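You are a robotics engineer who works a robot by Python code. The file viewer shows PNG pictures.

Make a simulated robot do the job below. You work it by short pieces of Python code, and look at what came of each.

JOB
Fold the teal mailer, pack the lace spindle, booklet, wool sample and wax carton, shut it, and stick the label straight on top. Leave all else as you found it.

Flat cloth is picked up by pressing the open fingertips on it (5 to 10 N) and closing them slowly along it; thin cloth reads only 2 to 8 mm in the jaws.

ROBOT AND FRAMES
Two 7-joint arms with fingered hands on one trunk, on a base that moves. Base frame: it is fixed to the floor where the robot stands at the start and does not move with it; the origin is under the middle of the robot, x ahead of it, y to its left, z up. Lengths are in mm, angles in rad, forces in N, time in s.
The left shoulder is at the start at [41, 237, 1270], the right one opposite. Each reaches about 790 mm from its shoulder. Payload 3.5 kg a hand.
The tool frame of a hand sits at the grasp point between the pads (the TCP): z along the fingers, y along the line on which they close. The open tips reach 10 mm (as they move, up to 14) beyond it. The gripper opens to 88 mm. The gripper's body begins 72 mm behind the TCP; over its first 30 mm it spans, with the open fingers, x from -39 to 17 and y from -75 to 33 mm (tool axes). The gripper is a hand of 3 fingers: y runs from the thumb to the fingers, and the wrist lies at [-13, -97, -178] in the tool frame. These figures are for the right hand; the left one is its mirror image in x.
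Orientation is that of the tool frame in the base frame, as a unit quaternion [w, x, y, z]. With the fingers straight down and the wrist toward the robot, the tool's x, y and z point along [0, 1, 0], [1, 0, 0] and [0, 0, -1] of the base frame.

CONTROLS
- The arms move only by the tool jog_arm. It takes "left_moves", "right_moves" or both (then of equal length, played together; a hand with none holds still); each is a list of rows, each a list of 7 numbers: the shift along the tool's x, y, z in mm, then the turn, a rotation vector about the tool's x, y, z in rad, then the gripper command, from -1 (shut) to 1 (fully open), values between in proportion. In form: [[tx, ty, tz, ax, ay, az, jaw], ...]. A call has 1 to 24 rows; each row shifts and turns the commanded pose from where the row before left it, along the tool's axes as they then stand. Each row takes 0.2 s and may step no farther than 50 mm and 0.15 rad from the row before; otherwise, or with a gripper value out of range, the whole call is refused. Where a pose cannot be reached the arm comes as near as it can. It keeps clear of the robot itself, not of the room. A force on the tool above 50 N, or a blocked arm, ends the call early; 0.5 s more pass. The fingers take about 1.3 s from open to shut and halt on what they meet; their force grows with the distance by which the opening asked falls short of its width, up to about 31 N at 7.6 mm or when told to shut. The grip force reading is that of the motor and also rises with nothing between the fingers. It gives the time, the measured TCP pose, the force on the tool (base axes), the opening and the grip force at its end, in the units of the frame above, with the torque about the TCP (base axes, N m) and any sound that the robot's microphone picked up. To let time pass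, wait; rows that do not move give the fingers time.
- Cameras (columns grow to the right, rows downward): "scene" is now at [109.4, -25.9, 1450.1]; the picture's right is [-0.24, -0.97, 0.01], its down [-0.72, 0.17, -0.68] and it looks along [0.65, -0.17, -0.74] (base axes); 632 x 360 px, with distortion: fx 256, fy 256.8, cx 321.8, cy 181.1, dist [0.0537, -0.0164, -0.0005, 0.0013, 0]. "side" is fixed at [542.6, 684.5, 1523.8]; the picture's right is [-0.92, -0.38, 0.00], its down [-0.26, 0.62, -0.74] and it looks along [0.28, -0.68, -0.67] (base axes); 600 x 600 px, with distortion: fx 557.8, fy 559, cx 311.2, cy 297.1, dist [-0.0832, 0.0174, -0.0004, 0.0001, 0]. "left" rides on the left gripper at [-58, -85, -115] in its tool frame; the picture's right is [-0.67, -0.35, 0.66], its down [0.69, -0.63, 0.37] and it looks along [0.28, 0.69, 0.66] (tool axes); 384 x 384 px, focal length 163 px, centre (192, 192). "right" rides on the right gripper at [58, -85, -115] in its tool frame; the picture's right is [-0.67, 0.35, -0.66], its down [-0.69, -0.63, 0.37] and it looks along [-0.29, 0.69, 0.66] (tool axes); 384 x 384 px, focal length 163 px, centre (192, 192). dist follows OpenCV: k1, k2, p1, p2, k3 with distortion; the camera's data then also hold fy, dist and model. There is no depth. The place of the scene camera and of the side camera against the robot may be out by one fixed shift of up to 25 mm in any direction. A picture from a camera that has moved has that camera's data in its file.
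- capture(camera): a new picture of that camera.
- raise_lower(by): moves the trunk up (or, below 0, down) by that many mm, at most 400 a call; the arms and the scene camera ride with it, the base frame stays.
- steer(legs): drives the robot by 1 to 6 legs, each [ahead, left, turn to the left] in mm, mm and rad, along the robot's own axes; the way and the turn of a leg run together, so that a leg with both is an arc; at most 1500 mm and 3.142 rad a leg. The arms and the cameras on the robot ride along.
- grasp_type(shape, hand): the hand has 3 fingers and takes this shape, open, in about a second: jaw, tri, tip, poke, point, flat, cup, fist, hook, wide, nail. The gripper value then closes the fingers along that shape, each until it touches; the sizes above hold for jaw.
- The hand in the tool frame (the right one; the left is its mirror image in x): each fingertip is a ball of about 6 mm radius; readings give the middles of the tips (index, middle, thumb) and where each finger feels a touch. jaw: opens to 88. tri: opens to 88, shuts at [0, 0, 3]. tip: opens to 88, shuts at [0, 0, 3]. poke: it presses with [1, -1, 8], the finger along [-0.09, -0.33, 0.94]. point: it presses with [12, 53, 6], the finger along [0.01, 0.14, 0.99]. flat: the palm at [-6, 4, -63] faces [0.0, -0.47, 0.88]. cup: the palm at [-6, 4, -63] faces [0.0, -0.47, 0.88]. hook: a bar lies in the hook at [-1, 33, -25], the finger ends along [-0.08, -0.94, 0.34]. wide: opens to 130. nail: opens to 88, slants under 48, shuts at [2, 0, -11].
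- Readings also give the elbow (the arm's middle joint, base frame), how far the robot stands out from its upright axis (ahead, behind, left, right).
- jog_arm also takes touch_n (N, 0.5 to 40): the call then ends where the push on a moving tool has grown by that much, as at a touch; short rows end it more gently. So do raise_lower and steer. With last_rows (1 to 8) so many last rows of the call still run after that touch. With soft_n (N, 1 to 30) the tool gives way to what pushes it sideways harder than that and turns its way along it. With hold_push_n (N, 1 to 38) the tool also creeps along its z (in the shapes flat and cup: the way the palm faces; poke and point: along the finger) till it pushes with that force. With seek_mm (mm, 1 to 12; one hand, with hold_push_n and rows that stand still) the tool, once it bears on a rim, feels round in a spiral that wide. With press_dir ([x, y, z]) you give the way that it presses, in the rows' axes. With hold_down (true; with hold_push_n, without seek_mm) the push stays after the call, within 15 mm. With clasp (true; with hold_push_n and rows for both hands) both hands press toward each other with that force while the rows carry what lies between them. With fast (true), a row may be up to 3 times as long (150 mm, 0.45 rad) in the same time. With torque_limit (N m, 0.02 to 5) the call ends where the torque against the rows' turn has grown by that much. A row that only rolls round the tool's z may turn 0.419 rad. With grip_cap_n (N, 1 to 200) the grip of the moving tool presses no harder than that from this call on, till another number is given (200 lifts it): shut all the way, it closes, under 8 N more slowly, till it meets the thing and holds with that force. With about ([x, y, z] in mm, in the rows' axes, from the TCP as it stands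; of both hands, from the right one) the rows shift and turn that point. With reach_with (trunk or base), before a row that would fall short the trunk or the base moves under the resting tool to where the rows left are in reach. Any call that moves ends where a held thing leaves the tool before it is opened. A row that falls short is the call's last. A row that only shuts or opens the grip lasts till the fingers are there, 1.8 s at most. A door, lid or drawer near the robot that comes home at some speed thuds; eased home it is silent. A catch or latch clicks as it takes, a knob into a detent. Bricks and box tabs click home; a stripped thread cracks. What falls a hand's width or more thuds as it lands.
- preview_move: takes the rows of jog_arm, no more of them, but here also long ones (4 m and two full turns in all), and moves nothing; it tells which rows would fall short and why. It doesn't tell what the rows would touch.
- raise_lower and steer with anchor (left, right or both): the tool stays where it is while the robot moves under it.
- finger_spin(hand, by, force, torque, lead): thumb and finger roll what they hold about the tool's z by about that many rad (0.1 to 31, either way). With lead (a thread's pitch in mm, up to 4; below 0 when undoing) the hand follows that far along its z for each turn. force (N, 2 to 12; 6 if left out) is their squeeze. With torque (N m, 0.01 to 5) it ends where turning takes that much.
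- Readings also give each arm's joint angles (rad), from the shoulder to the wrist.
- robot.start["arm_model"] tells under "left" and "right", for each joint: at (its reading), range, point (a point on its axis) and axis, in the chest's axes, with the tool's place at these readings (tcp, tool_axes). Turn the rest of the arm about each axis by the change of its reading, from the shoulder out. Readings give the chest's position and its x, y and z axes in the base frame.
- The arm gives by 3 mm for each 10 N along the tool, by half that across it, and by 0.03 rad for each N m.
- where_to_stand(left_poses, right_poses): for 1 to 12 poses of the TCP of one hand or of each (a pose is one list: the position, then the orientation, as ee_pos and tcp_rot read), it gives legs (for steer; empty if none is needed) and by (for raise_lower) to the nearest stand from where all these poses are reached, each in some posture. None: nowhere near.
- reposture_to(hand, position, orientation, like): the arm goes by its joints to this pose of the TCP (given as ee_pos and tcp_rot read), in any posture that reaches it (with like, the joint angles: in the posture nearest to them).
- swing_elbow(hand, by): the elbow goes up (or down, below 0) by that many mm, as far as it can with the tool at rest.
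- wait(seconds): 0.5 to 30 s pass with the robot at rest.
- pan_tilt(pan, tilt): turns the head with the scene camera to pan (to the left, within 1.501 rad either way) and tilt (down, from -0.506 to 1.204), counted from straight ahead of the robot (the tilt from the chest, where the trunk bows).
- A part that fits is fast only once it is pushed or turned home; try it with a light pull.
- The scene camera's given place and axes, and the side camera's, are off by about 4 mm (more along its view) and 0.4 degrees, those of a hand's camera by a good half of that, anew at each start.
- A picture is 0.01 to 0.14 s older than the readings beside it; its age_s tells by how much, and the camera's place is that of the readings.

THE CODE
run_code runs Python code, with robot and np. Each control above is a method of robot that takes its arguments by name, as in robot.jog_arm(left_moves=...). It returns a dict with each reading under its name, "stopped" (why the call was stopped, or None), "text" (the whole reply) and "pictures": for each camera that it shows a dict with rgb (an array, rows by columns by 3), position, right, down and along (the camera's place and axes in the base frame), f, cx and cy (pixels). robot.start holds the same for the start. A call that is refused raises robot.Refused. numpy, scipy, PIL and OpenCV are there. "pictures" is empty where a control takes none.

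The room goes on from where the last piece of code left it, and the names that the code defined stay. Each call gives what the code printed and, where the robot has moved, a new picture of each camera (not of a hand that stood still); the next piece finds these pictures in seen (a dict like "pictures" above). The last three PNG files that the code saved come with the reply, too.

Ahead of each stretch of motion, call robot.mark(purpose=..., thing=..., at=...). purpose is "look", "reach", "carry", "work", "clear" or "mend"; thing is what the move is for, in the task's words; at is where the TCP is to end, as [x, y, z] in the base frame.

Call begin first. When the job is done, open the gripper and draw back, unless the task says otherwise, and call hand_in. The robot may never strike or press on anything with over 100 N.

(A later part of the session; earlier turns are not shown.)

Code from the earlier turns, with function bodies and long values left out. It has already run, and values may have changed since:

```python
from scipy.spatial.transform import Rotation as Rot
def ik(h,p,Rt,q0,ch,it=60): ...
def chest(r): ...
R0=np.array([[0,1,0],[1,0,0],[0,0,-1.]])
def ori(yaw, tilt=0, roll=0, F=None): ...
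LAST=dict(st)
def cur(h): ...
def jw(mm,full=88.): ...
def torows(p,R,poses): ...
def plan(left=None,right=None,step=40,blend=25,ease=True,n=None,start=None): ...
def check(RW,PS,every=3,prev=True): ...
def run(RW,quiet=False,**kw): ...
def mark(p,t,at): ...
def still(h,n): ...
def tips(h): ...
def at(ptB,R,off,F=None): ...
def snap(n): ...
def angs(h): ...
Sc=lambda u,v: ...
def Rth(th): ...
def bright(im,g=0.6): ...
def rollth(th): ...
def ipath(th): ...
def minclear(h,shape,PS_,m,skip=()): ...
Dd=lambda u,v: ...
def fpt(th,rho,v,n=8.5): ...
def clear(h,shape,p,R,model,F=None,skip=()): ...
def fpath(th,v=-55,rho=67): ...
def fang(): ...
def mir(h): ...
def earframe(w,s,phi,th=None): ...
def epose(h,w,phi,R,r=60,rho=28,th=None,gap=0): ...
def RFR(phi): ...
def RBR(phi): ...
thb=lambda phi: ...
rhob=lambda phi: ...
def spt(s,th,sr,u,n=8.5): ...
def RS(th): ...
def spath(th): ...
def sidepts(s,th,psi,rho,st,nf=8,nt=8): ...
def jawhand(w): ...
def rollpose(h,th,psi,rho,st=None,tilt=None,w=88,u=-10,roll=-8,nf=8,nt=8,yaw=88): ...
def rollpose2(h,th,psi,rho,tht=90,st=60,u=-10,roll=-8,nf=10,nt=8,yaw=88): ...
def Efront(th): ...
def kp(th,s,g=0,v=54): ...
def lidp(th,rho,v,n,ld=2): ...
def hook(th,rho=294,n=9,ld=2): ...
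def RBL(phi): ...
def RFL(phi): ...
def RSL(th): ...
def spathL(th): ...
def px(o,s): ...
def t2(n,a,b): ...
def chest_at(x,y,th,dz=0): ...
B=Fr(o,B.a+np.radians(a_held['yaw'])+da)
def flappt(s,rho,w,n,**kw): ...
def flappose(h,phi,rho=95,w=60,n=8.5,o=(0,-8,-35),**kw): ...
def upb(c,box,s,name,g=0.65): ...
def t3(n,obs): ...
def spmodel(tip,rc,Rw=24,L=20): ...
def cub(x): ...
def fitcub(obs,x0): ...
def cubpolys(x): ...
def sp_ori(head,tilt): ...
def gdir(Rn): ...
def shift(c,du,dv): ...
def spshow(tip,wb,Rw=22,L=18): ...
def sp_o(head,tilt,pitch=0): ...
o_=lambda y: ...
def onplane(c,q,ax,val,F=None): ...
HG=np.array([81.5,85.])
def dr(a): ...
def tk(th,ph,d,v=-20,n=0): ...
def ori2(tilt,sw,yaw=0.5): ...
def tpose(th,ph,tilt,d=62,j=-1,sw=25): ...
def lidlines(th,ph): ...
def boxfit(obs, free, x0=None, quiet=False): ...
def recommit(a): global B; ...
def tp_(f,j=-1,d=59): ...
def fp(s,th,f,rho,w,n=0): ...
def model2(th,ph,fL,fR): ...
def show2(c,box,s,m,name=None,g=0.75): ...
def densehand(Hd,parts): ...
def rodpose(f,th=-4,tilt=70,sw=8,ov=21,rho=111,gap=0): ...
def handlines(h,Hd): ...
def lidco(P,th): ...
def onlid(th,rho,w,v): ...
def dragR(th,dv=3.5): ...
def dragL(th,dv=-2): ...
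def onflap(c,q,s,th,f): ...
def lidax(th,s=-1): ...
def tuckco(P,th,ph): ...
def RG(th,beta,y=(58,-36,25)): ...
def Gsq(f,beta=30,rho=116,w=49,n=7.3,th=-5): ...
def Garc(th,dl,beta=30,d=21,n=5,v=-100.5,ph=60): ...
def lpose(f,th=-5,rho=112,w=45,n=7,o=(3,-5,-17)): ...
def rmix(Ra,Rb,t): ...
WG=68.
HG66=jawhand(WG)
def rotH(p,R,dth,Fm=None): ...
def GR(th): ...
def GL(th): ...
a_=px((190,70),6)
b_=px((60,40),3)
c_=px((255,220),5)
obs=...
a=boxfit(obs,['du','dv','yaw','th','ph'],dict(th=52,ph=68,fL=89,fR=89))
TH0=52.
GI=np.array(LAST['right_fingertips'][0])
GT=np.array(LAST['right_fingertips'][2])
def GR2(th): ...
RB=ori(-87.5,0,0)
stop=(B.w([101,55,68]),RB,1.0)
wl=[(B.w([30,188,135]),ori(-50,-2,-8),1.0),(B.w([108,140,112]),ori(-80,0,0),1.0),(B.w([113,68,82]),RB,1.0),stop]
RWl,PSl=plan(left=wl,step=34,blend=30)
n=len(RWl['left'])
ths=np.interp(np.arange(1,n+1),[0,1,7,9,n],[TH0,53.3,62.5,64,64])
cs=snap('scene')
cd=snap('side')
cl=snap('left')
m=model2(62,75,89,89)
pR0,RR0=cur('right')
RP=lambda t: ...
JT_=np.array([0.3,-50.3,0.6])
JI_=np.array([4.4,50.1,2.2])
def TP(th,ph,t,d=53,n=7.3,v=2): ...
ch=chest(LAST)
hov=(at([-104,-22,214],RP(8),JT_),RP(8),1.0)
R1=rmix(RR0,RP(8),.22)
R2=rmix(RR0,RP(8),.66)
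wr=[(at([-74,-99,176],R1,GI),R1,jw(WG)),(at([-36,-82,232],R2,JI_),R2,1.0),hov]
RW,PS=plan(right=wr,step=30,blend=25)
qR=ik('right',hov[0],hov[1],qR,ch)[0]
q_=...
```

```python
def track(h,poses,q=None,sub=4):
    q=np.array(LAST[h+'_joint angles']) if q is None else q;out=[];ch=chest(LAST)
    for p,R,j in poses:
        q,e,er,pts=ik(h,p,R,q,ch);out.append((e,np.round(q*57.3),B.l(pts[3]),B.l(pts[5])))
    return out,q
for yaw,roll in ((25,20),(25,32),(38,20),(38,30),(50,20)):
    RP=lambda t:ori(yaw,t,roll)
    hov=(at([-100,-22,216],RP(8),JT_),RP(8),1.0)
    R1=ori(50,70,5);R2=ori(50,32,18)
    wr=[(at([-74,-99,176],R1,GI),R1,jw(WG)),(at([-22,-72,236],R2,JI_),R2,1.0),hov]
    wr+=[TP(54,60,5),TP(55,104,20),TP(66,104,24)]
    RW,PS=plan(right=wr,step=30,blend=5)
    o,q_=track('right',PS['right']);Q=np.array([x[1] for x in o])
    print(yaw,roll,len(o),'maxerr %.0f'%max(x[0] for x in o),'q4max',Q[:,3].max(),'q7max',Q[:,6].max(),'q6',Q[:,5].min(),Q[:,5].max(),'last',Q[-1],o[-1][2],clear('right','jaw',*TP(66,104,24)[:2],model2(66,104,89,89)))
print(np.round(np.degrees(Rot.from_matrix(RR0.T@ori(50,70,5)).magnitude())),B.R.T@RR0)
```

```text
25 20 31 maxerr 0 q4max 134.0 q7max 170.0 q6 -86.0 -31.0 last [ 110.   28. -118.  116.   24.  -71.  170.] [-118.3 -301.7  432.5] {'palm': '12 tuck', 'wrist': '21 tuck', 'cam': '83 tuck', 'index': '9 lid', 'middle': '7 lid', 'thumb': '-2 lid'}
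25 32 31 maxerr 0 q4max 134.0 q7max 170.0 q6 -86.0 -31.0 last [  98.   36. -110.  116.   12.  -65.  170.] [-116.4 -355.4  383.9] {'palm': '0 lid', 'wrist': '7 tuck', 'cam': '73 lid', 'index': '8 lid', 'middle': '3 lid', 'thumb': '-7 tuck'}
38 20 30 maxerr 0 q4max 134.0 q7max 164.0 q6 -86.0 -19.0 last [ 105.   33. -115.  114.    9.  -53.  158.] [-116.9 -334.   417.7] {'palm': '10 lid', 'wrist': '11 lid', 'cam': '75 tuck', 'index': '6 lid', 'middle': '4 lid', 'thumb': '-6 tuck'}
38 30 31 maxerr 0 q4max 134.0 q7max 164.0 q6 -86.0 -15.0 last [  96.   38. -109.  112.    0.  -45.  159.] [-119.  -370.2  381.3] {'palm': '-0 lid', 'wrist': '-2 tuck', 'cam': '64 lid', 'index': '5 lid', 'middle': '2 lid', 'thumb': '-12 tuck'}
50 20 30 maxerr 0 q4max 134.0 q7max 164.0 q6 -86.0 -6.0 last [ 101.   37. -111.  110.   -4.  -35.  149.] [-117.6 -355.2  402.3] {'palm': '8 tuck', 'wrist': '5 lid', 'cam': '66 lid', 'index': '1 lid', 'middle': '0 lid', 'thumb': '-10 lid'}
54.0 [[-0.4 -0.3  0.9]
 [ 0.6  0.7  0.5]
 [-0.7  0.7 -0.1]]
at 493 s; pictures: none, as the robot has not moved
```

```python
def ori3(t,sw,yaw): return B.R@Rot.from_euler('y',-t,degrees=True).as_matrix()@Rot.from_euler('x',sw,degrees=True).as_matrix()@Rot.from_euler('z',yaw,degrees=True).as_matrix()@R0
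def cl_(h,p,R,m,Hd='jaw'):
    c=clear(h,Hd,p,R,m);return {k:v for k,v in c.items()}
for yaw,sw in ((15,30),(25,20),(25,35),(38,15),(38,30),(50,15),(50,30)):
    RP=lambda t:ori3(t,sw,yaw)
    hov=(at([-100,-22,216],RP(5),JT_),RP(5),1.0)
    R1=ori(50,70,5);R2=ori(50,32,18)
    wr=[(at([-74,-99,176],R1,GI),R1,jw(WG)),(at([-22,-72,236],R2,JI_),R2,1.0),hov]
    wr+=[TP(54,60,3),TP(55,104,13),TP(66,104,20)]
    RW,PS=plan(right=wr,step=30,blend=5)
    o,q_=track('right',PS['right']);Q=np.array([x[1] for x in o])
    print(yaw,sw,len(o),'maxerr %.0f'%max(x[0] for x in o),'q4max',Q[:,3].max(),'q7max',Q[:,6].max(),'q6',Q[:,5].min(),Q[:,5].max(),'last',Q[-1],o[-1][2])
    for a_ in ((54,60,3),(55,104,13),(66,104,20)):
        p,R,_=TP(*a_);print('    ',a_,B.l(p+R@JI_),clear('right','jaw',p,R,model2(a_[0],a_[1],89,89)))
```

```text
15 30 30 maxerr 0 q4max 134.0 q7max 170.0 q6 -86.0 -31.0 last [ 104.   30. -115.  118.   20.  -78.  170.] [-114.4 -319.7  405.4]
     (54, 60, 3) [ -3.4  28.7 182.2] {'palm': '39 lid', 'wrist': '56 tuck', 'cam': '116 tuck', 'index': '20 lid', 'middle': '17 lid', 'thumb': '-1 tuck'}
     (55, 104, 13) [ 15.8  28.7 164.2] {'palm': '13 tuck', 'wrist': '26 lid', 'cam': '89 tuck', 'index': '19 lid', 'middle': '17 lid', 'thumb': '-1 tuck'}
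     (66, 104, 20) [  5.3  28.7 144.3] {'palm': '11 lid', 'wrist': '22 lid', 'cam': '85 lid', 'index': '15 lid', 'middle': '13 lid', 'thumb': '-1 tuck'}
25 20 29 maxerr 0 q4max 134.0 q7max 164.0 q6 -86.0 -31.0 last [ 114.   24. -120.  116.   27.  -74.  163.] [-123.5 -273.9  448.5]
     (54, 60, 3) [-10.1  45.9 182.5] {'palm': '46 tuck', 'wrist': '65 tuck', 'cam': '121 tuck', 'index': '17 lid', 'middle': '17 lid', 'thumb': '-1 tuck'}
     (55, 104, 13) [  9.2  45.9 163.3] {'palm': '21 lid', 'wrist': '34 lid', 'cam': '94 tuck', 'index': '14 lid', 'middle': '16 lid', 'thumb': '-1 tuck'}
     (66, 104, 20) [ -1.2  45.9 142.7] {'palm': '19 lid', 'wrist': '30 lid', 'cam': '91 tuck', 'index': '11 lid', 'middle': '12 lid', 'thumb': '-1 tuck'}
25 35 28 maxerr 0 q4max 134.0 q7max 164.0 q6 -86.0 -31.0 last [  98.   35. -112.  117.    3.  -69.  162.] [-115.6 -350.6  380.6]
     (54, 60, 3) [-10.7  40.7 193.4] {'palm': '42 lid', 'wrist': '49 tuck', 'cam': '110 tuck', 'index': '25 lid', 'middle': '23 lid', 'thumb': '-1 tuck'}
     (55, 104, 13) [  6.8  40.7 173.9] {'palm': '13 tuck', 'wrist': '19 tuck', 'cam': '85 lid', 'index': '21 lid', 'middle': '21 lid', 'thumb': '-1 tuck'}
     (66, 104, 20) [ -4.9  40.7 152.9] {'palm': '10 tuck', 'wrist': '16 tuck', 'cam': '82 lid', 'index': '18 lid', 'middle': '17 lid', 'thumb': '-1 tuck'}
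38 15 28 maxerr 0 q4max 134.0 q7max 164.0 q6 -86.0 -30.0 last [ 119.   21. -123.  115.   24.  -65.  153.] [-131.7 -255.4  468.2]
     (54, 60, 3) [-22.8  65.2 182.8] {'palm': '49 tuck', 'wrist': '68 tuck', 'cam': '122 tuck', 'index': '9 lid', 'middle': '12 lid', 'thumb': '-1 tuck'}
     (55, 104, 13) [ -3.4  65.2 161.5] {'palm': '24 lid', 'wrist': '36 lid', 'cam': '96 tuck', 'index': '5 lid', 'middle': '10 lid', 'thumb': '-1 tuck'}
     (66, 104, 20) [-13.4  65.2 139.3] {'palm': '22 lid', 'wrist': '33 lid', 'cam': '92 lid', 'index': '2 lid', 'middle': '6 lid', 'thumb': '-1 tuck'}
38 30 29 maxerr 0 q4max 134.0 q7max 164.0 q6 -86.0 -30.0 last [ 102.   33. -115.  116.    1.  -63.  153.] [-115.2 -336.7  401.6]
     (54, 60, 3) [-23.7  59.1 198.7] {'palm': '50 tuck', 'wrist': '54 tuck', 'cam': '112 tuck', 'index': '22 lid', 'middle': '23 lid', 'thumb': '-1 tuck'}
     (55, 104, 13) [ -6.9  59.1 176.9] {'palm': '20 tuck', 'wrist': '23 lid', 'cam': '88 tuck', 'index': '16 lid', 'middle': '19 lid', 'thumb': '-1 tuck'}
     (66, 104, 20) [-18.8  59.1 154.2] {'palm': '17 tuck', 'wrist': '20 tuck', 'cam': '84 lid', 'index': '14 lid', 'middle': '16 lid', 'thumb': '-1 tuck'}
50 15 29 maxerr 0 q4max 134.0 q7max 164.0 q6 -86.0 -25.0 last [ 119.   23. -123.  114.   14.  -57.  145.] [-131.2 -261.9  469.7]
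     (54, 60, 3) [-38.2  79.2 185.8] {'palm': '52 tuck', 'wrist': '67 tuck', 'cam': '121 tuck', 'index': '3 lid', 'middle': '7 lid', 'thumb': '-1 tuck'}
     (55, 104, 13) [-19.   79.2 161.7] {'palm': '25 tuck', 'wrist': '35 tuck', 'cam': '95 tuck', 'index': '-3 lid', 'middle': '3 lid', 'thumb': '-1 tuck'}
     (66, 104, 20) [-29.   79.2 137.6] {'palm': '23 tuck', 'wrist': '32 tuck', 'cam': '91 tuck', 'index': '-5 lid', 'middle': '0 lid', 'thumb': '-1 tuck'}
50 30 29 maxerr 0 q4max 134.0 q7max 164.0 q6 -86.0 -30.0 last [ 102.   34. -114.  115.   -9.  -55.  145.] [-115.9 -343.2  401.6]
     (54, 60, 3) [-39.2  71.7 205.1] {'palm': '55 tuck', 'wrist': '54 tuck', 'cam': '109 tuck', 'index': '20 tuck', 'middle': '21 lid', 'thumb': '-1 tuck'}
     (55, 104, 13) [-23.4  71.7 180.5] {'palm': '23 tuck', 'wrist': '23 lid', 'cam': '86 lid', 'index': '9 lid', 'middle': '15 lid', 'thumb': '-1 tuck'}
     (66, 104, 20) [-35.6  71.7 155.8] {'palm': '20 tuck', 'wrist': '19 lid', 'cam': '82 lid', 'index': '8 lid', 'middle': '13 lid', 'thumb': '-1 tuck'}
at 493 s; pictures: none, as the robot has not moved
```

```python
RP=lambda t:ori3(t,24,30)
hov=(at([-98,-14,214],RP(3),JT_),RP(3),1.0)
R1=ori3(80,42,16);R2=ori3(38,42,32)
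wr=[(at([-72,-98,180],R1,GI),R1,jw(WG)),(at([-22,-62,246],R2,JI_),R2,1.0),hov]
RW,PS=plan(right=wr,step=29,blend=25);print(len(RW['right']),np.degrees(Rot.from_matrix(RR0.T@R1).magnitude()))
for p,R,j in PS['right']:
    Hd=jawhand((j+1)*44) if j<0.95 else 'jaw'
    print(B.l(p),'th',B.l(p+R@JT_),[ {k:v for k,v in clear('right',Hd,p,R,model2(t_,60,89,89)).items() if float(v.split()[0])<20} for t_ in (43,50,58)])
check(RW,PS,2,prev=True)
```

```text
15 38.39041059955304
[ -76.2 -126.5  111.2] th [ -61.6 -157.2   74.2] [{'thumb': '5 sideR'}, {'index': '10 tuck', 'middle': '-3 tuck', 'thumb': '5 sideR'}, {'index': '-9 tuck', 'middle': '-2 tuck', 'thumb': '5 sideR'}]
[ -74.6 -122.9  118.6] th [ -62.6 -149.    77.3] [{'middle': '10 tuck', 'thumb': '-2 sideR'}, {'index': '-3 tuck', 'middle': '-8 tuck', 'thumb': '-2 sideR'}, {'index': '-4 tuck', 'middle': '-7 tuck', 'thumb': '-2 sideR'}]
[ -73.  -119.4  126.1] th [ -64.  -140.5   81.3] [{'index': '10 tuck', 'middle': '1 tuck', 'thumb': '-0 sideR'}, {'index': '-7 tuck', 'middle': '-6 tuck', 'thumb': '-0 sideR'}, {'index': '-4 tuck', 'middle': '-3 tuck', 'thumb': '-0 sideR'}]
[ -71.4 -115.8  133.5] th [ -65.9 -131.7   86.1] [{'index': '-2 tuck', 'middle': '-4 tuck', 'thumb': '5 innR'}, {'index': '-3 tuck', 'middle': '-4 tuck', 'thumb': '5 dustR'}, {'index': '3 tuck', 'middle': '3 tuck', 'thumb': '-6 dustR'}]
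[ -69.5 -112.1  141.5] th [ -68.  -123.1   92.4] [{'index': '-7 tuck', 'middle': '-8 tuck', 'thumb': '14 innR'}, {'index': '-5 tuck', 'middle': '-6 tuck', 'thumb': '3 dustR'}, {'index': '9 tuck', 'middle': '7 tuck', 'thumb': '1 dustR'}]
[ -63.9 -106.4  155.5] th [ -68.2 -117.9  106.7] [{'index': '-6 tuck', 'middle': '-7 tuck', 'thumb': '8 dustR'}, {'index': '7 tuck', 'middle': '5 tuck', 'thumb': '5 dustR'}, {'index': '19 tuck', 'middle': '19 tuck', 'thumb': '6 dustR'}]
[ -57.1 -100.   171.4] th [ -67.6 -113.9  124.2] [{'palm': '19 tuck', 'index': '8 tuck', 'middle': '6 tuck', 'thumb': '9 dustR'}, {'index': '19 tuck', 'middle': '17 tuck', 'thumb': '8 tuck'}, {'thumb': '-1 tuck'}]
[-50.4 -93.7 187.3] th [ -66.6 -110.   142.5] [{'middle': '18 tuck', 'thumb': '3 tuck'}, {'thumb': '-4 tuck'}, {'thumb': '-10 tuck'}]
[-44.1 -86.7 202.6] th [ -65.6 -105.4  161.2] [{'thumb': '-5 tuck'}, {'thumb': '-6 tuck'}, {'thumb': '-6 tuck'}]
[-44.2 -70.8 209.9] th [-71.2 -91.3 172.7] [{'thumb': '-4 tuck'}, {'thumb': '-4 tuck'}, {'thumb': '3 tuck'}]
[-46.8 -51.4 214. ] th [-78.8 -73.1 181.8] [{'thumb': '-4 tuck'}, {'thumb': '-0 tuck'}, {'thumb': '15 tuck'}]
[-49.4 -32.1 218.2] th [-85.8 -54.5 191.7] [{'thumb': '-4 tuck'}, {'thumb': '12 tuck'}, {}]
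[-52.  -12.8 222.4] th [-92.1 -35.5 202.1] [{'thumb': '7 tuck'}, {}, {}]
[-54.    1.7 225.5] th [-96.2 -20.9 210.2] [{'thumb': '16 tuck'}, {}, {}]
[-54.9   8.5 226.9] th [-98. -14. 214.] [{}, {}, {}]
right 1 tcp [ -74.6 -122.9  118.6] err 0 q [  64.   53. -111.  113.  -70.  -87.  136.] elb [-192.8 -488.2  264.2] wr [-193.6 -279.    67.3]
right 3 tcp [ -71.4 -115.8  133.5] err 0 q [  62.   53. -106.  113.  -69.  -89.  151.] elb [-197.6 -488.3  253.7] wr [-190.4 -267.4   70. ]
right 5 tcp [ -63.9 -106.4  155.5] err 0 q [  64.   55. -103.  119.  -63.  -83.  157.] elb [-194.6 -493.9  270.6] wr [-187.4 -259.2  104.9]
right 7 tcp [-50.4 -93.7 187.3] err 0 q [  76.   61. -102.  128.  -46.  -66.  153.] elb [-184.8 -502.1  331. ] wr [-172.7 -255.5  184. ]
right 9 tcp [-44.2 -70.8 209.9] err 0 q [  89.   62. -101.  132.  -20.  -55.  145.] elb [-171.  -487.   385.5] wr [-159.7 -231.7  254. ]
right 11 tcp [-49.4 -32.1 218.2] err 0 q [ 103.   54. -102.  131.   14.  -55.  139.] elb [-148.4 -434.9  438.9] wr [-156.4 -178.6  309.3]
right 13 tcp [-54.    1.7 225.5] err 0 q [ 117.   46. -105.  124.   39.  -48.  135.] elb [-146.1 -378.6  494.3] wr [-143.4 -128.5  353. ]
right 14 tcp [-54.9   8.5 226.9] err 0 q [ 119.   45. -106.  122.   44.  -45.  134.] elb [-148.2 -366.3  505.6] wr [-139.7 -118.1  361. ]
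every row is in reach
right fingertips at the last pose, as now bent (base frame): [[704.0, 81.0, 1037.0], [709.0, 68.0, 1033.0], [630.0, 53.0, 1016.0]]
at 493 s; pictures: scene, side
```

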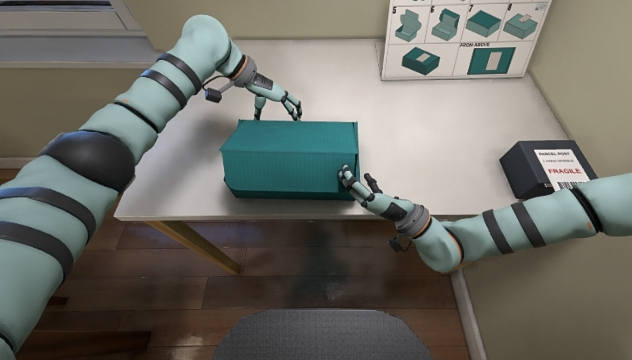

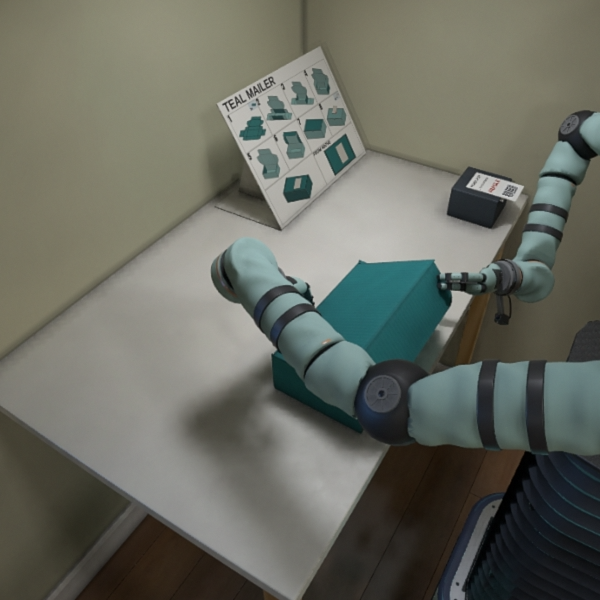

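```python
R2=ori3(36,38,42);R1=rmix(RR0,R2,.33)
wr=[(at([-61,-155,128],R1,GT),R1,jw(WG)),(at([-60,-148,208],R2,JT_),R2,1.0),hov]
RW,PS=plan(right=wr,step=29,blend=25);print(len(RW['right']),np.degrees(Rot.from_matrix(RR0.T@R1).magnitude()))
for p,R,j in PS['right']:
    Hd=jawhand((j+1)*44) if j<0.95 else 'jaw'
    print(B.l(p),'th',B.l(p+R@JT_),'ix',B.l(p+R@GI),[ {k:v for k,v in clear('right',Hd,p,R,model2(t_,60,89,89)).items() if float(v.split()[0])<15} for t_ in (43,50,58)])
check(RW,PS,2,prev=False)
```

```text
13 17.683105703353647
[ -74.8 -128.9  120. ] th [ -61.4 -161.3   83.9] ix [-85.3 -98.5 144.4] [{'middle': '11 tuck', 'thumb': '11 sideR'}, {'index': '1 tuck', 'middle': '-8 tuck', 'thumb': '11 sideR'}, {'index': '-2 tuck', 'middle': '-6 tuck', 'thumb': '11 sideR'}]
[ -70.4 -130.4  145.2] th [ -61.9 -161.6  106.7] ix [ -77.7 -100.8  171.7] [{'index': '-3 tuck', 'middle': '-7 tuck'}, {'index': '-6 tuck', 'middle': '-4 tuck'}, {'index': '6 tuck', 'middle': '10 tuck'}]
[ -65.4 -130.4  168.4] th [ -62.1 -160.5  128.2] ix [ -69.2 -101.7  196.4] [{'index': '-2 tuck', 'middle': '2 tuck'}, {'index': '11 tuck'}, {}]
[ -59.4 -128.3  188.3] th [ -61.5 -157.2  147.2] ix [ -59.6 -100.4  217.5] [{}, {}, {}]
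[ -53.5 -126.2  208.3] th [ -61.1 -154.   167. ] ix [-49.9 -99.1 237.9] [{}, {}, {}]
[ -47.6 -124.1  228.2] th [ -60.6 -150.9  187.7] ix [-40.1 -97.7 257.8] [{}, {}, {}]
[ -43.  -118.4  244.5] th [ -61.4 -144.5  205.6] ix [-31.5 -92.5 273.2] [{}, {}, {}]
[-44.6 -95.4 243. ] th [ -69.2 -121.6  207.8] ix [-28.3 -69.4 269.2] [{'thumb': '8 tuck'}, {}, {}]
[-47.1 -70.1 239.1] th [-77.3 -96.  208.3] ix [-26.3 -44.2 262. ] [{'thumb': '10 tuck'}, {}, {}]
[-49.6 -44.7 235.2] th [-84.8 -70.  209.6] ix [-24.8 -19.3 254.2] [{'thumb': '13 tuck'}, {}, {}]
[-52.1 -19.4 231.3] th [-91.6 -43.5 211.4] ix [-23.8   5.3 245.9] [{}, {}, {}]
[-54.   -0.4 228.3] th [-96.1 -23.4 213.1] ix [-23.5  23.6 239.4] [{}, {}, {}]
[-54.9   8.5 226.9] th [-98. -14. 214.] ix [-23.5  32.  236.3] [{}, {}, {}]
right 1 tcp [ -70.4 -130.4  145.2] err 0 q [  72.   60. -113.  124.  -64.  -78.  128.] elb [-191.  -505.3  312.2] wr [-194.7 -289.2  122.9]
right 3 tcp [ -59.4 -128.3  188.3] err 0 q [  81.   68. -111.  132.  -54.  -66.  135.] elb [-198.4 -520.3  363.2] wr [-182.1 -290.   192.3]
right 5 tcp [ -47.6 -124.1  228.2] err 0 q [  91.   74. -108.  135.  -44.  -51.  144.] elb [-210.5 -528.3  409.1] wr [-161.2 -289.8  256.7]
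right 7 tcp [-44.6 -95.4 243. ] err 0 q [ 101.   70. -108.  135.  -19.  -45.  141.] elb [-194.8 -503.   443.7] wr [-153.3 -256.1  302.8]
right 9 tcp [-49.6 -44.7 235.2] err 0 q [ 113.   57. -109.  132.   13.  -49.  140.] elb [-162.7 -434.6  483. ] wr [-152.6 -189.5  333.4]
right 11 tcp [-54.   -0.4 228.3] err 0 q [ 123.   45. -111.  124.   36.  -44.  141.] elb [-154.8 -367.3  518.4] wr [-142.7 -130.   356.8]
right 12 tcp [-54.9   8.5 226.9] err 0 q [ 124.   43. -111.  122.   40.  -42.  140.] elb [-155.6 -353.3  525.3] wr [-139.7 -118.1  361. ]
at 493 s; pictures: none, as the robot has not moved
```

```python
wr=[(at([-61,-155,128],R1,GT),R1,jw(WG)),(at([-60,-150,212],R2,JT_),R2,1.0),hov]
RW,PS=plan(right=wr,step=25,blend=25)
mark('reach','tuck of the teal mailer',hov[0])
r=run(RW)
print(tips('right'),tips('left'),B.l(hov[0]))
cs=snap('scene');cd=snap('side');cl=snap('left');cr=shift(snap('right'),1.4,-1.6)
m=model2(52,60,89,89)
show2(cs,(190,70,410,220),6,m,'a.png',0.6);show2(cr,(0,0,384,384),3,m,'b.png',0.6);show2(cl,(60,40,384,384),3,m,'c.png',0.55)
```

```text
t 496.1 stopped None
  ( left F [0.2 0.  0.3] hold None elb h 246 )
  right B [-53.4   7.6 228.1] F [ 0.1 -0.4 -0.6] w 82.9 gf 0.0 elb [-161.7 -348.1  535.5] q [ 127.   43. -113.  122.   39.  -41.  143.]
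[[-14.1  34.1 239.9]
 [ -4.8  24.1 234.8]
 [-95.9 -14.4 215.2]] [[ 98.2   3.7  67.4]
 [113.5   3.3  65. ]
 [ 98.9 103.3  67.8]] [-54.9   8.5 226.9]
at 496 s; pictures: scene, right, side, a.png, b.png, c.png
```

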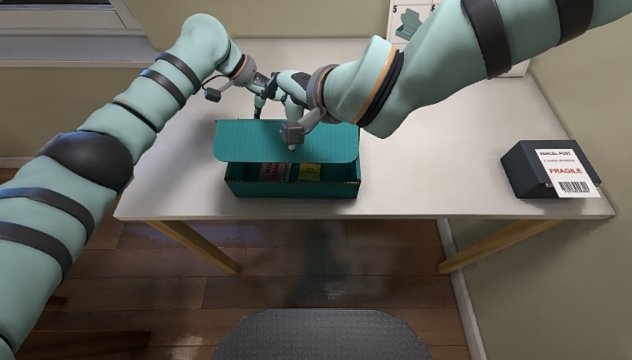

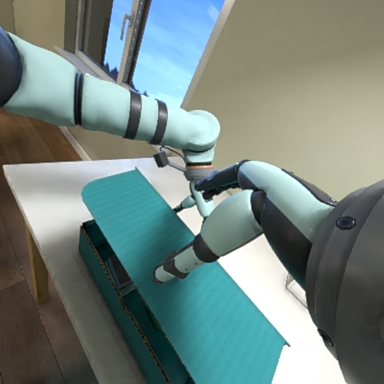

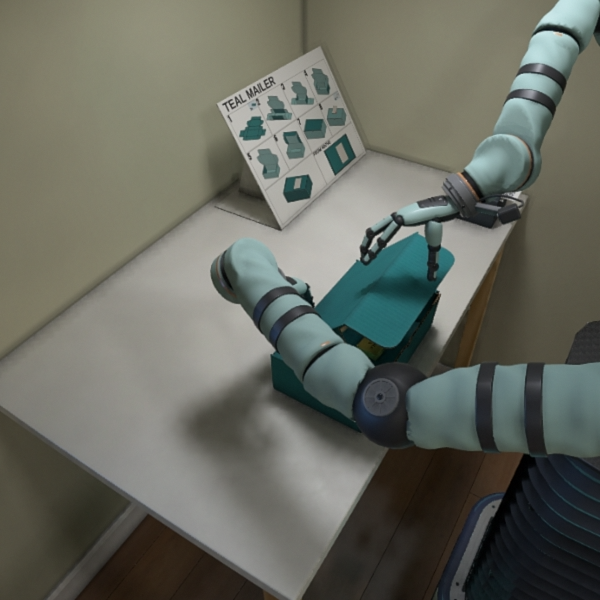

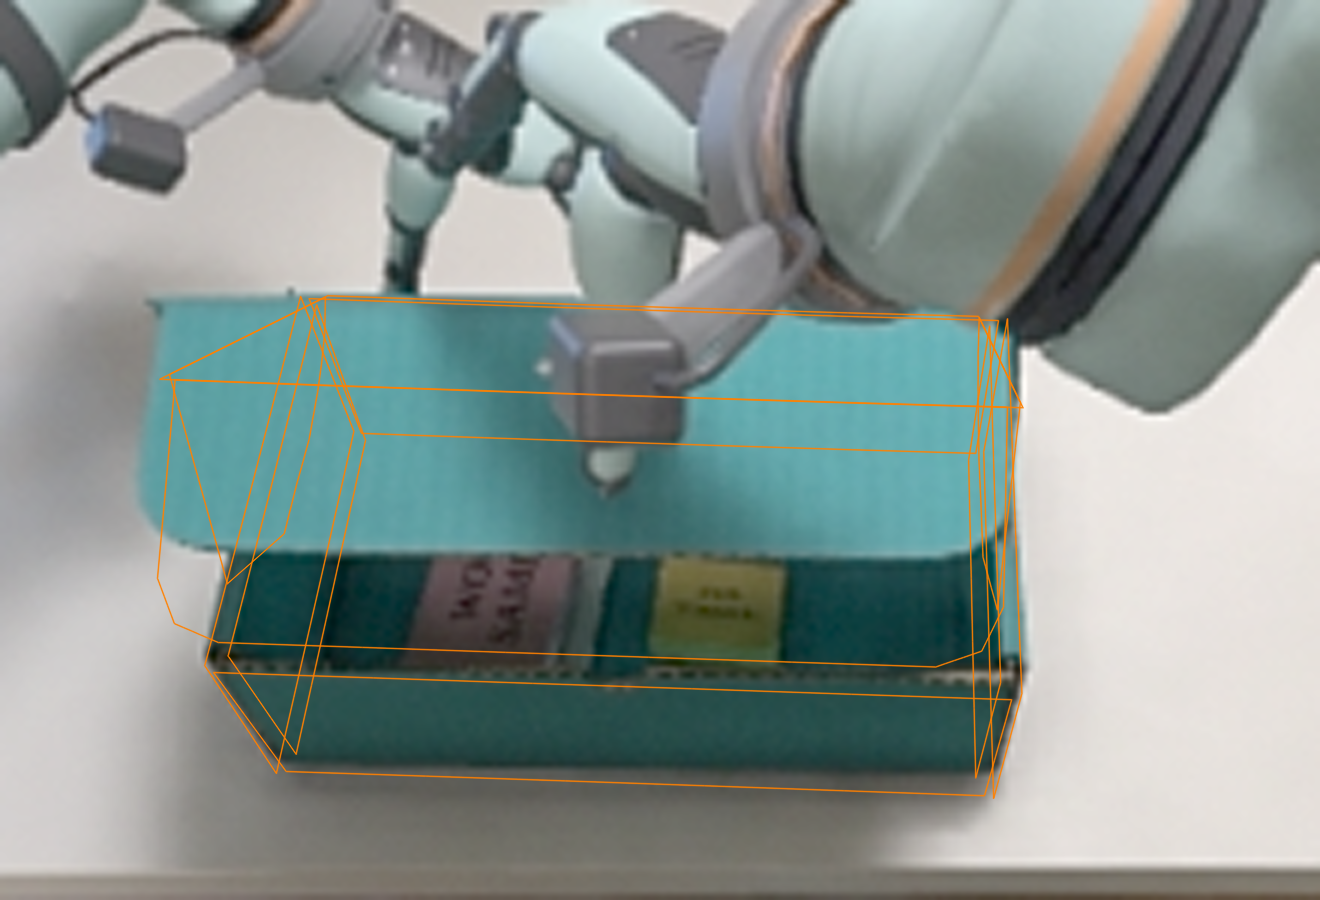

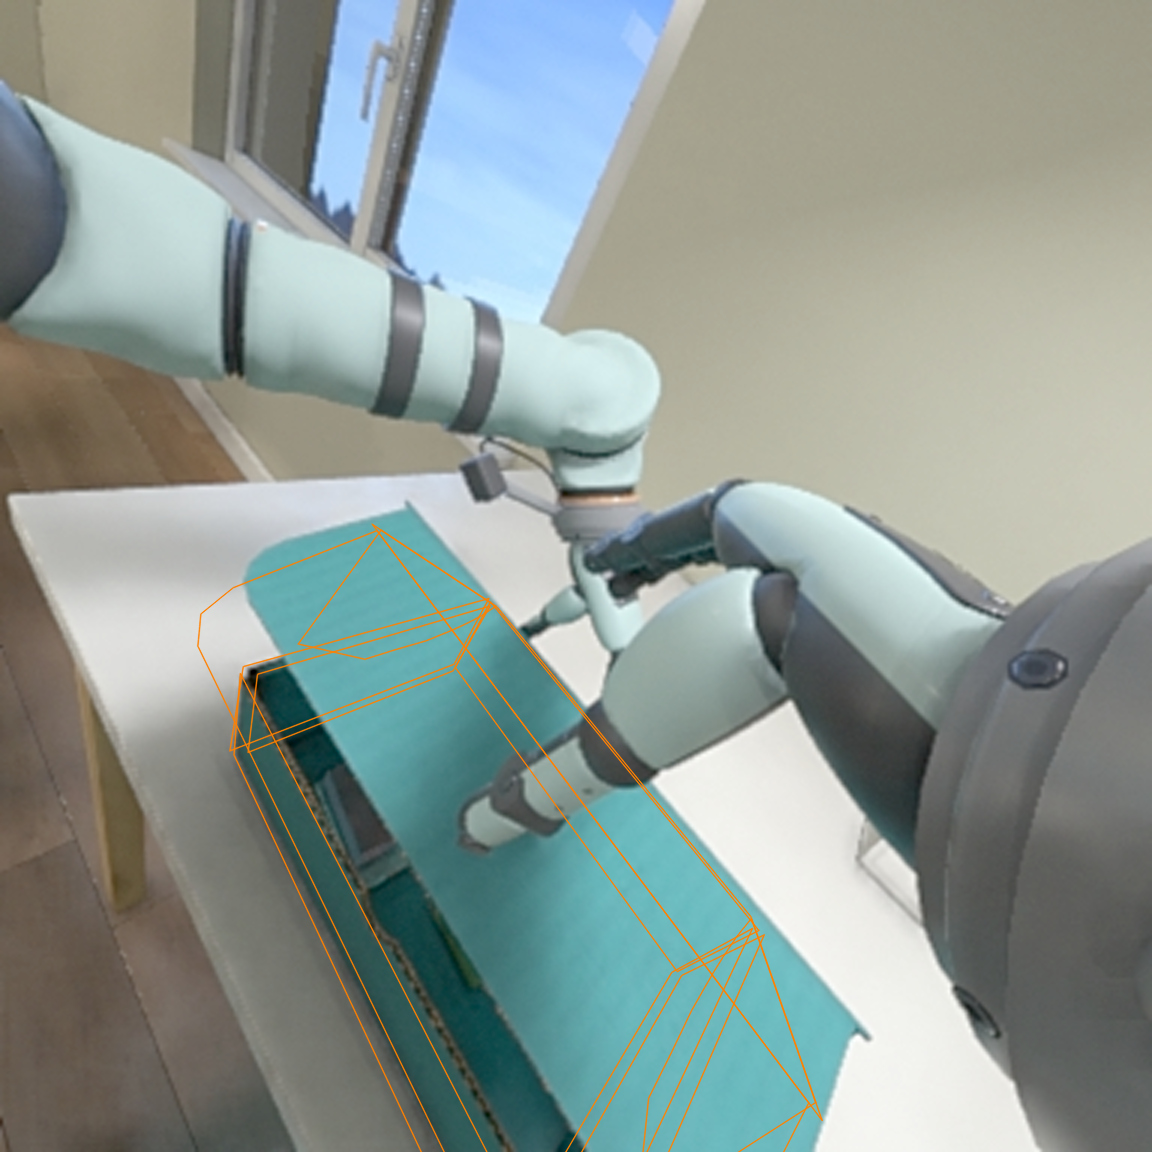

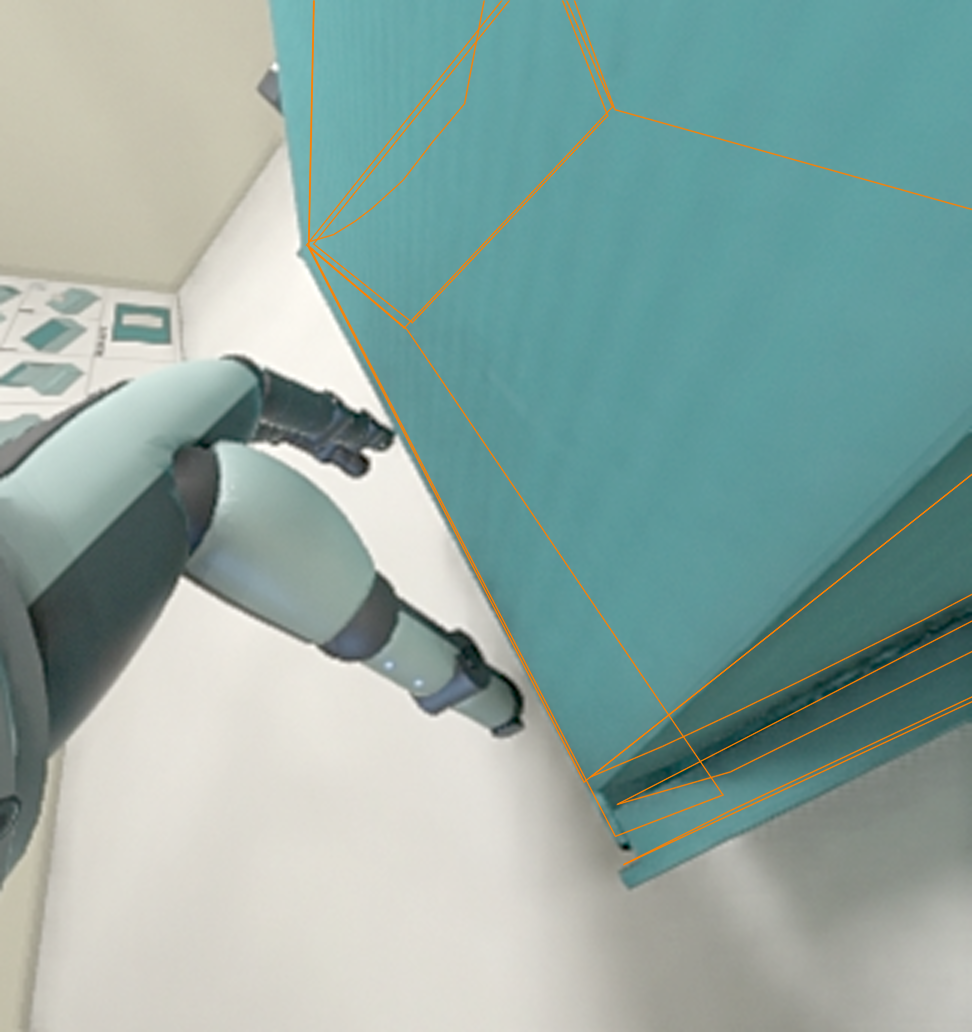

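```python
a_=px((190,70),6);b_=px((0,0),3);c_=px((60,40),3)
obs=[(cs,'lidL',a_(148,301)),(cs,'backL',a_(291,293)),(cs,'botL',a_(281,762)),(cs,'botR',a_(993,773)),(cs,'frontL',a_(213,661)),(cs,'frontR',a_(1017,680)),(cs,'tuckL',a_(157,532)),(cs,'tuckR',a_(993,541)),
     (cr,'lidL',b_(408,503)),(cr,'lidR',b_(869,1035)),(cr,'tuckL',b_(251,561)),(cr,'frontL',b_(244,680)),(cr,'botL',b_(237,748)),
     (cl,'backR',c_(300,255)),(cl,'backL',c_(625,866))]
a=boxfit(obs,['du','dv','yaw','th','ph'],dict(th=44,ph=60,fL=89,fR=89))
print(LAST['right_fingertips'],LAST['left_fingertips'])
upb(cs,(215,170,375,210),8,'a.png',0.5);upb(cr,(60,210,200,384),6,'b.png',0.5)
```

```text
{'du': 4.5, 'dv': 0.9, 'yaw': 1.4, 'th': 44.4, 'ph': 59.8} res [0.6 0.9 1.6 1.3 1.7 0.5 0.8 1.5 2.9 3.  1.6 1.8 2.2 1.3 3. ]
[[4.7, 48.7, 1.7], [-9.7, 50.8, 2.7], [0.2, -49.5, 0.9]] [[-5.0, 49.2, 1.7], [10.3, 50.2, 4.0], [0.3, -50.3, 0.6]]
at 496 s; pictures: a.png, b.png
```

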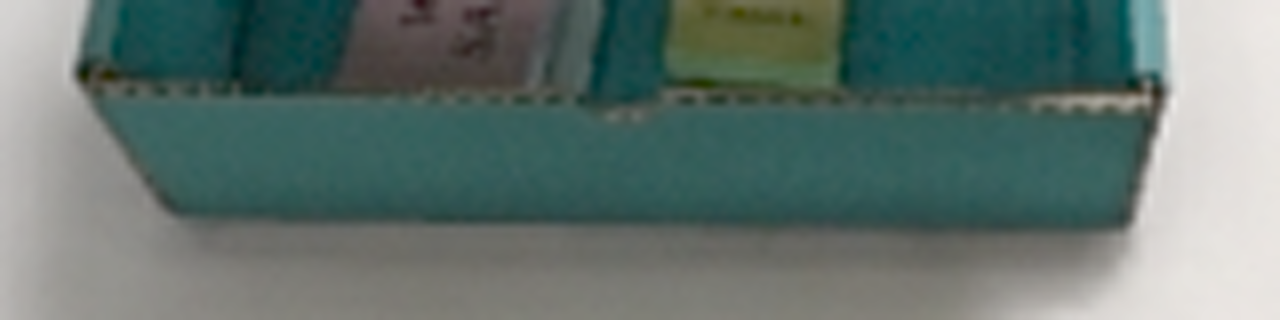

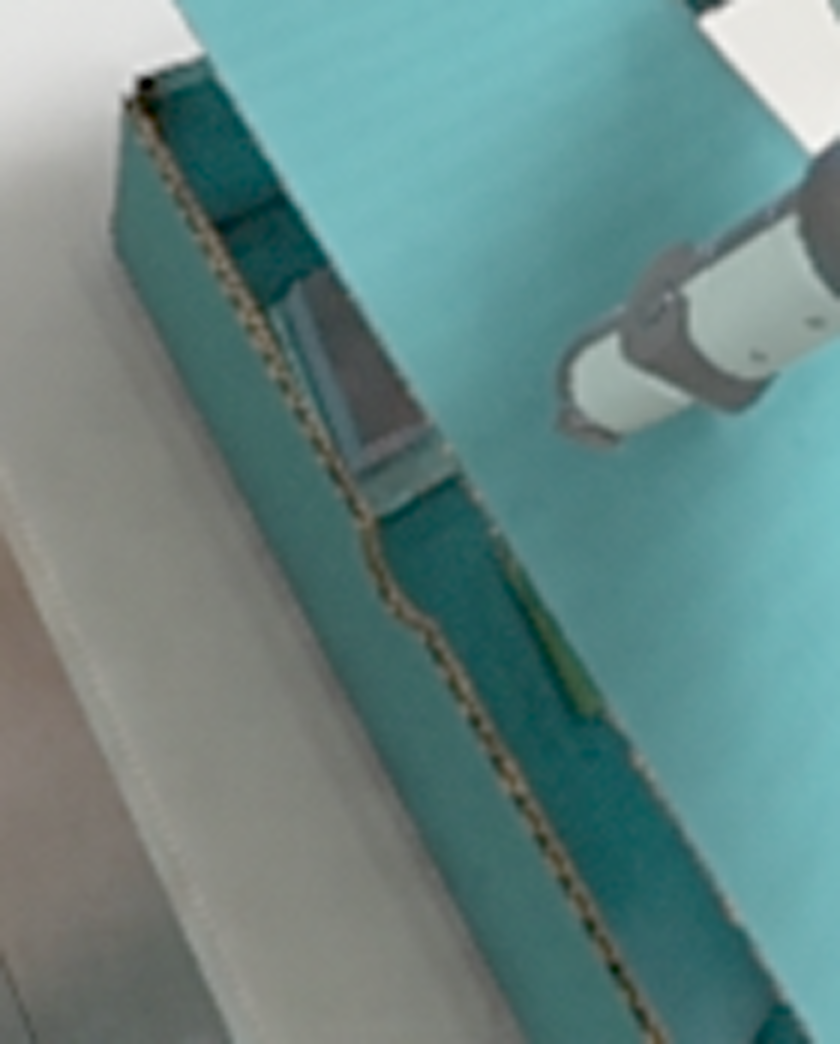

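```python
recommit(dict(du=4.2,dv=0.9,yaw=1.4))
print(tips('left'))
def TP(th,ph,t,d=53,n=7.0,v=12,du=0): R=RP(t);return at(tk(th,ph,d,v=v,n=n)+[du,0,0],R,JT_),R,1.0
seq=[(44.4,60,1,22,0),(44.4,60,0,9,0),(45.5,65,1,7,0),(47.5,72,3,7,0),(50,80,5,7,1),(52,88,8,7,2),(53,96,11,7,3),(53.7,102,13,7,3.5),(54,106,14,7,4),(54,107,14,7,4)]
PS={'right':[TP(a_,b_,t_,n=n_,du=u_) for a_,b_,t_,n_,u_ in seq]}
p0=PS['right'][0];pc,Rc=cur('right')
for (a_,b_,t_,n_,u_),(p,R,j) in zip(seq,PS['right']): print(a_,b_,B.l(p),clear('right','jaw',p-B.d([u_,0,0]),R,model2(a_,b_,89,89)))
RW={'right':torows(pc,Rc,PS['right'])};RW['right']+=still('right',2)
print(np.round(RW['right'],2)[:3])
```

```text
frame in table [-55.9 -44.8   0. ] -1.2
[[ 94.    0.5  67.4]
 [109.3  -0.2  65. ]
 [ 97.2 100.1  67.8]]
44.4 60 [-43.   34.5 218.2] {'palm': '69 tuck', 'wrist': '80 tuck', 'cam': '134 tuck', 'index': '32 lid', 'middle': '34 lid', 'thumb': '14 tuck'}
44.4 60 [-39.6  34.5 204.8] {'palm': '56 lid', 'wrist': '66 tuck', 'cam': '121 tuck', 'index': '25 lid', 'middle': '27 lid', 'thumb': '1 tuck'}
45.5 65 [-40.5  34.5 195.9] {'palm': '49 lid', 'wrist': '62 tuck', 'cam': '118 tuck', 'index': '21 lid', 'middle': '23 lid', 'thumb': '-1 tuck'}
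47.5 72 [-42.2  34.5 185.4] {'palm': '43 lid', 'wrist': '57 tuck', 'cam': '116 tuck', 'index': '18 lid', 'middle': '20 lid', 'thumb': '-1 tuck'}
50 80 [-41.8  34.5 172.9] {'palm': '36 tuck', 'wrist': '49 tuck', 'cam': '111 tuck', 'index': '15 lid', 'middle': '16 lid', 'thumb': '-1 tuck'}
52 88 [-39.4  34.5 163.4] {'palm': '30 tuck', 'wrist': '42 lid', 'cam': '105 lid', 'index': '14 lid', 'middle': '16 lid', 'thumb': '-1 tuck'}
53 96 [-34.9  34.5 157.7] {'palm': '26 lid', 'wrist': '37 tuck', 'cam': '99 lid', 'index': '15 lid', 'middle': '17 lid', 'thumb': '-1 tuck'}
53.7 102 [-31.1  34.5 153.9] {'palm': '23 lid', 'wrist': '33 lid', 'cam': '95 lid', 'index': '16 lid', 'middle': '18 lid', 'thumb': '-1 tuck'}
54 106 [-28.   34.5 152. ] {'palm': '21 lid', 'wrist': '30 lid', 'cam': '92 lid', 'index': '17 lid', 'middle': '19 lid', 'thumb': '-1 tuck'}
54 107 [-27.2  34.5 151.6] {'palm': '20 tuck', 'wrist': '29 tuck', 'cam': '91 tuck', 'index': '17 lid', 'middle': '19 lid', 'thumb': '-1 tuck'}
[[10.9 21.5 20.5  0.   0.  -0.   1. ]
 [-6.3  0.  12.2  0.   0.   0.   1. ]
 [-2.7 -2.6  8.2 -0.  -0.  -0.   1. ]]
at 496 s; pictures: none, as the robot has not moved
```

```python
mid=(pc*0.5+PS['right'][0][0]*0.5,rmix(Rc,PS['right'][0][1],.5),1.0)
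PS['right']=[mid]+PS['right']
RW={'right':torows(pc,Rc,PS['right'])};RW['right']+=still('right',2)
mark('work','tuck of the teal mailer',PS['right'][-1][0])
r=run(RW)
print(tips('right'),tips('left'),B.l(PS['right'][-1][0]),LAST.get('left_touch'))
cs=snap('scene');cd=snap('side');cl=snap('left');cr=shift(snap('right'),1.4,-1.6)
m=model2(54,104,89,89)
show2(cs,(190,70,410,220),6,m,'a.png',0.6);show2(cr,(0,100,330,384),4,m,'b.png',0.55);show2(cd,(255,220,460,440),5,m,'c.png',0.55)
```

```text
t 498.8 stopped None
  ( left F [2.3 0.5 0.3] hold None elb h 246 )
  right B [-27.8  35.2 151. ] F [-4.   0.1  0.5] w 82.0 gf 0.0 elb [-134.1 -321.7  440.1] q [ 110.   33. -110.  113.   23.  -55.  145.]
     right_mean force [-3.55, -0.26, 1.23]
     right_touch [None, None, [-2.2, -48.2, 3.6]]
[[  8.4  62.1 170.1]
 [ 18.5  52.1 166.9]
 [-67.5  13.  130.3]] [[ 95.    1.4  66.9]
 [110.3   0.8  64.5]
 [ 97.9 101.   67.3]] [-27.2  34.5 151.6] [[-11.1, 43.2, -13.6], None, [-7.8, -45.4, -14.5]]
at 499 s; pictures: scene, right, side, a.png, b.png, c.png
```

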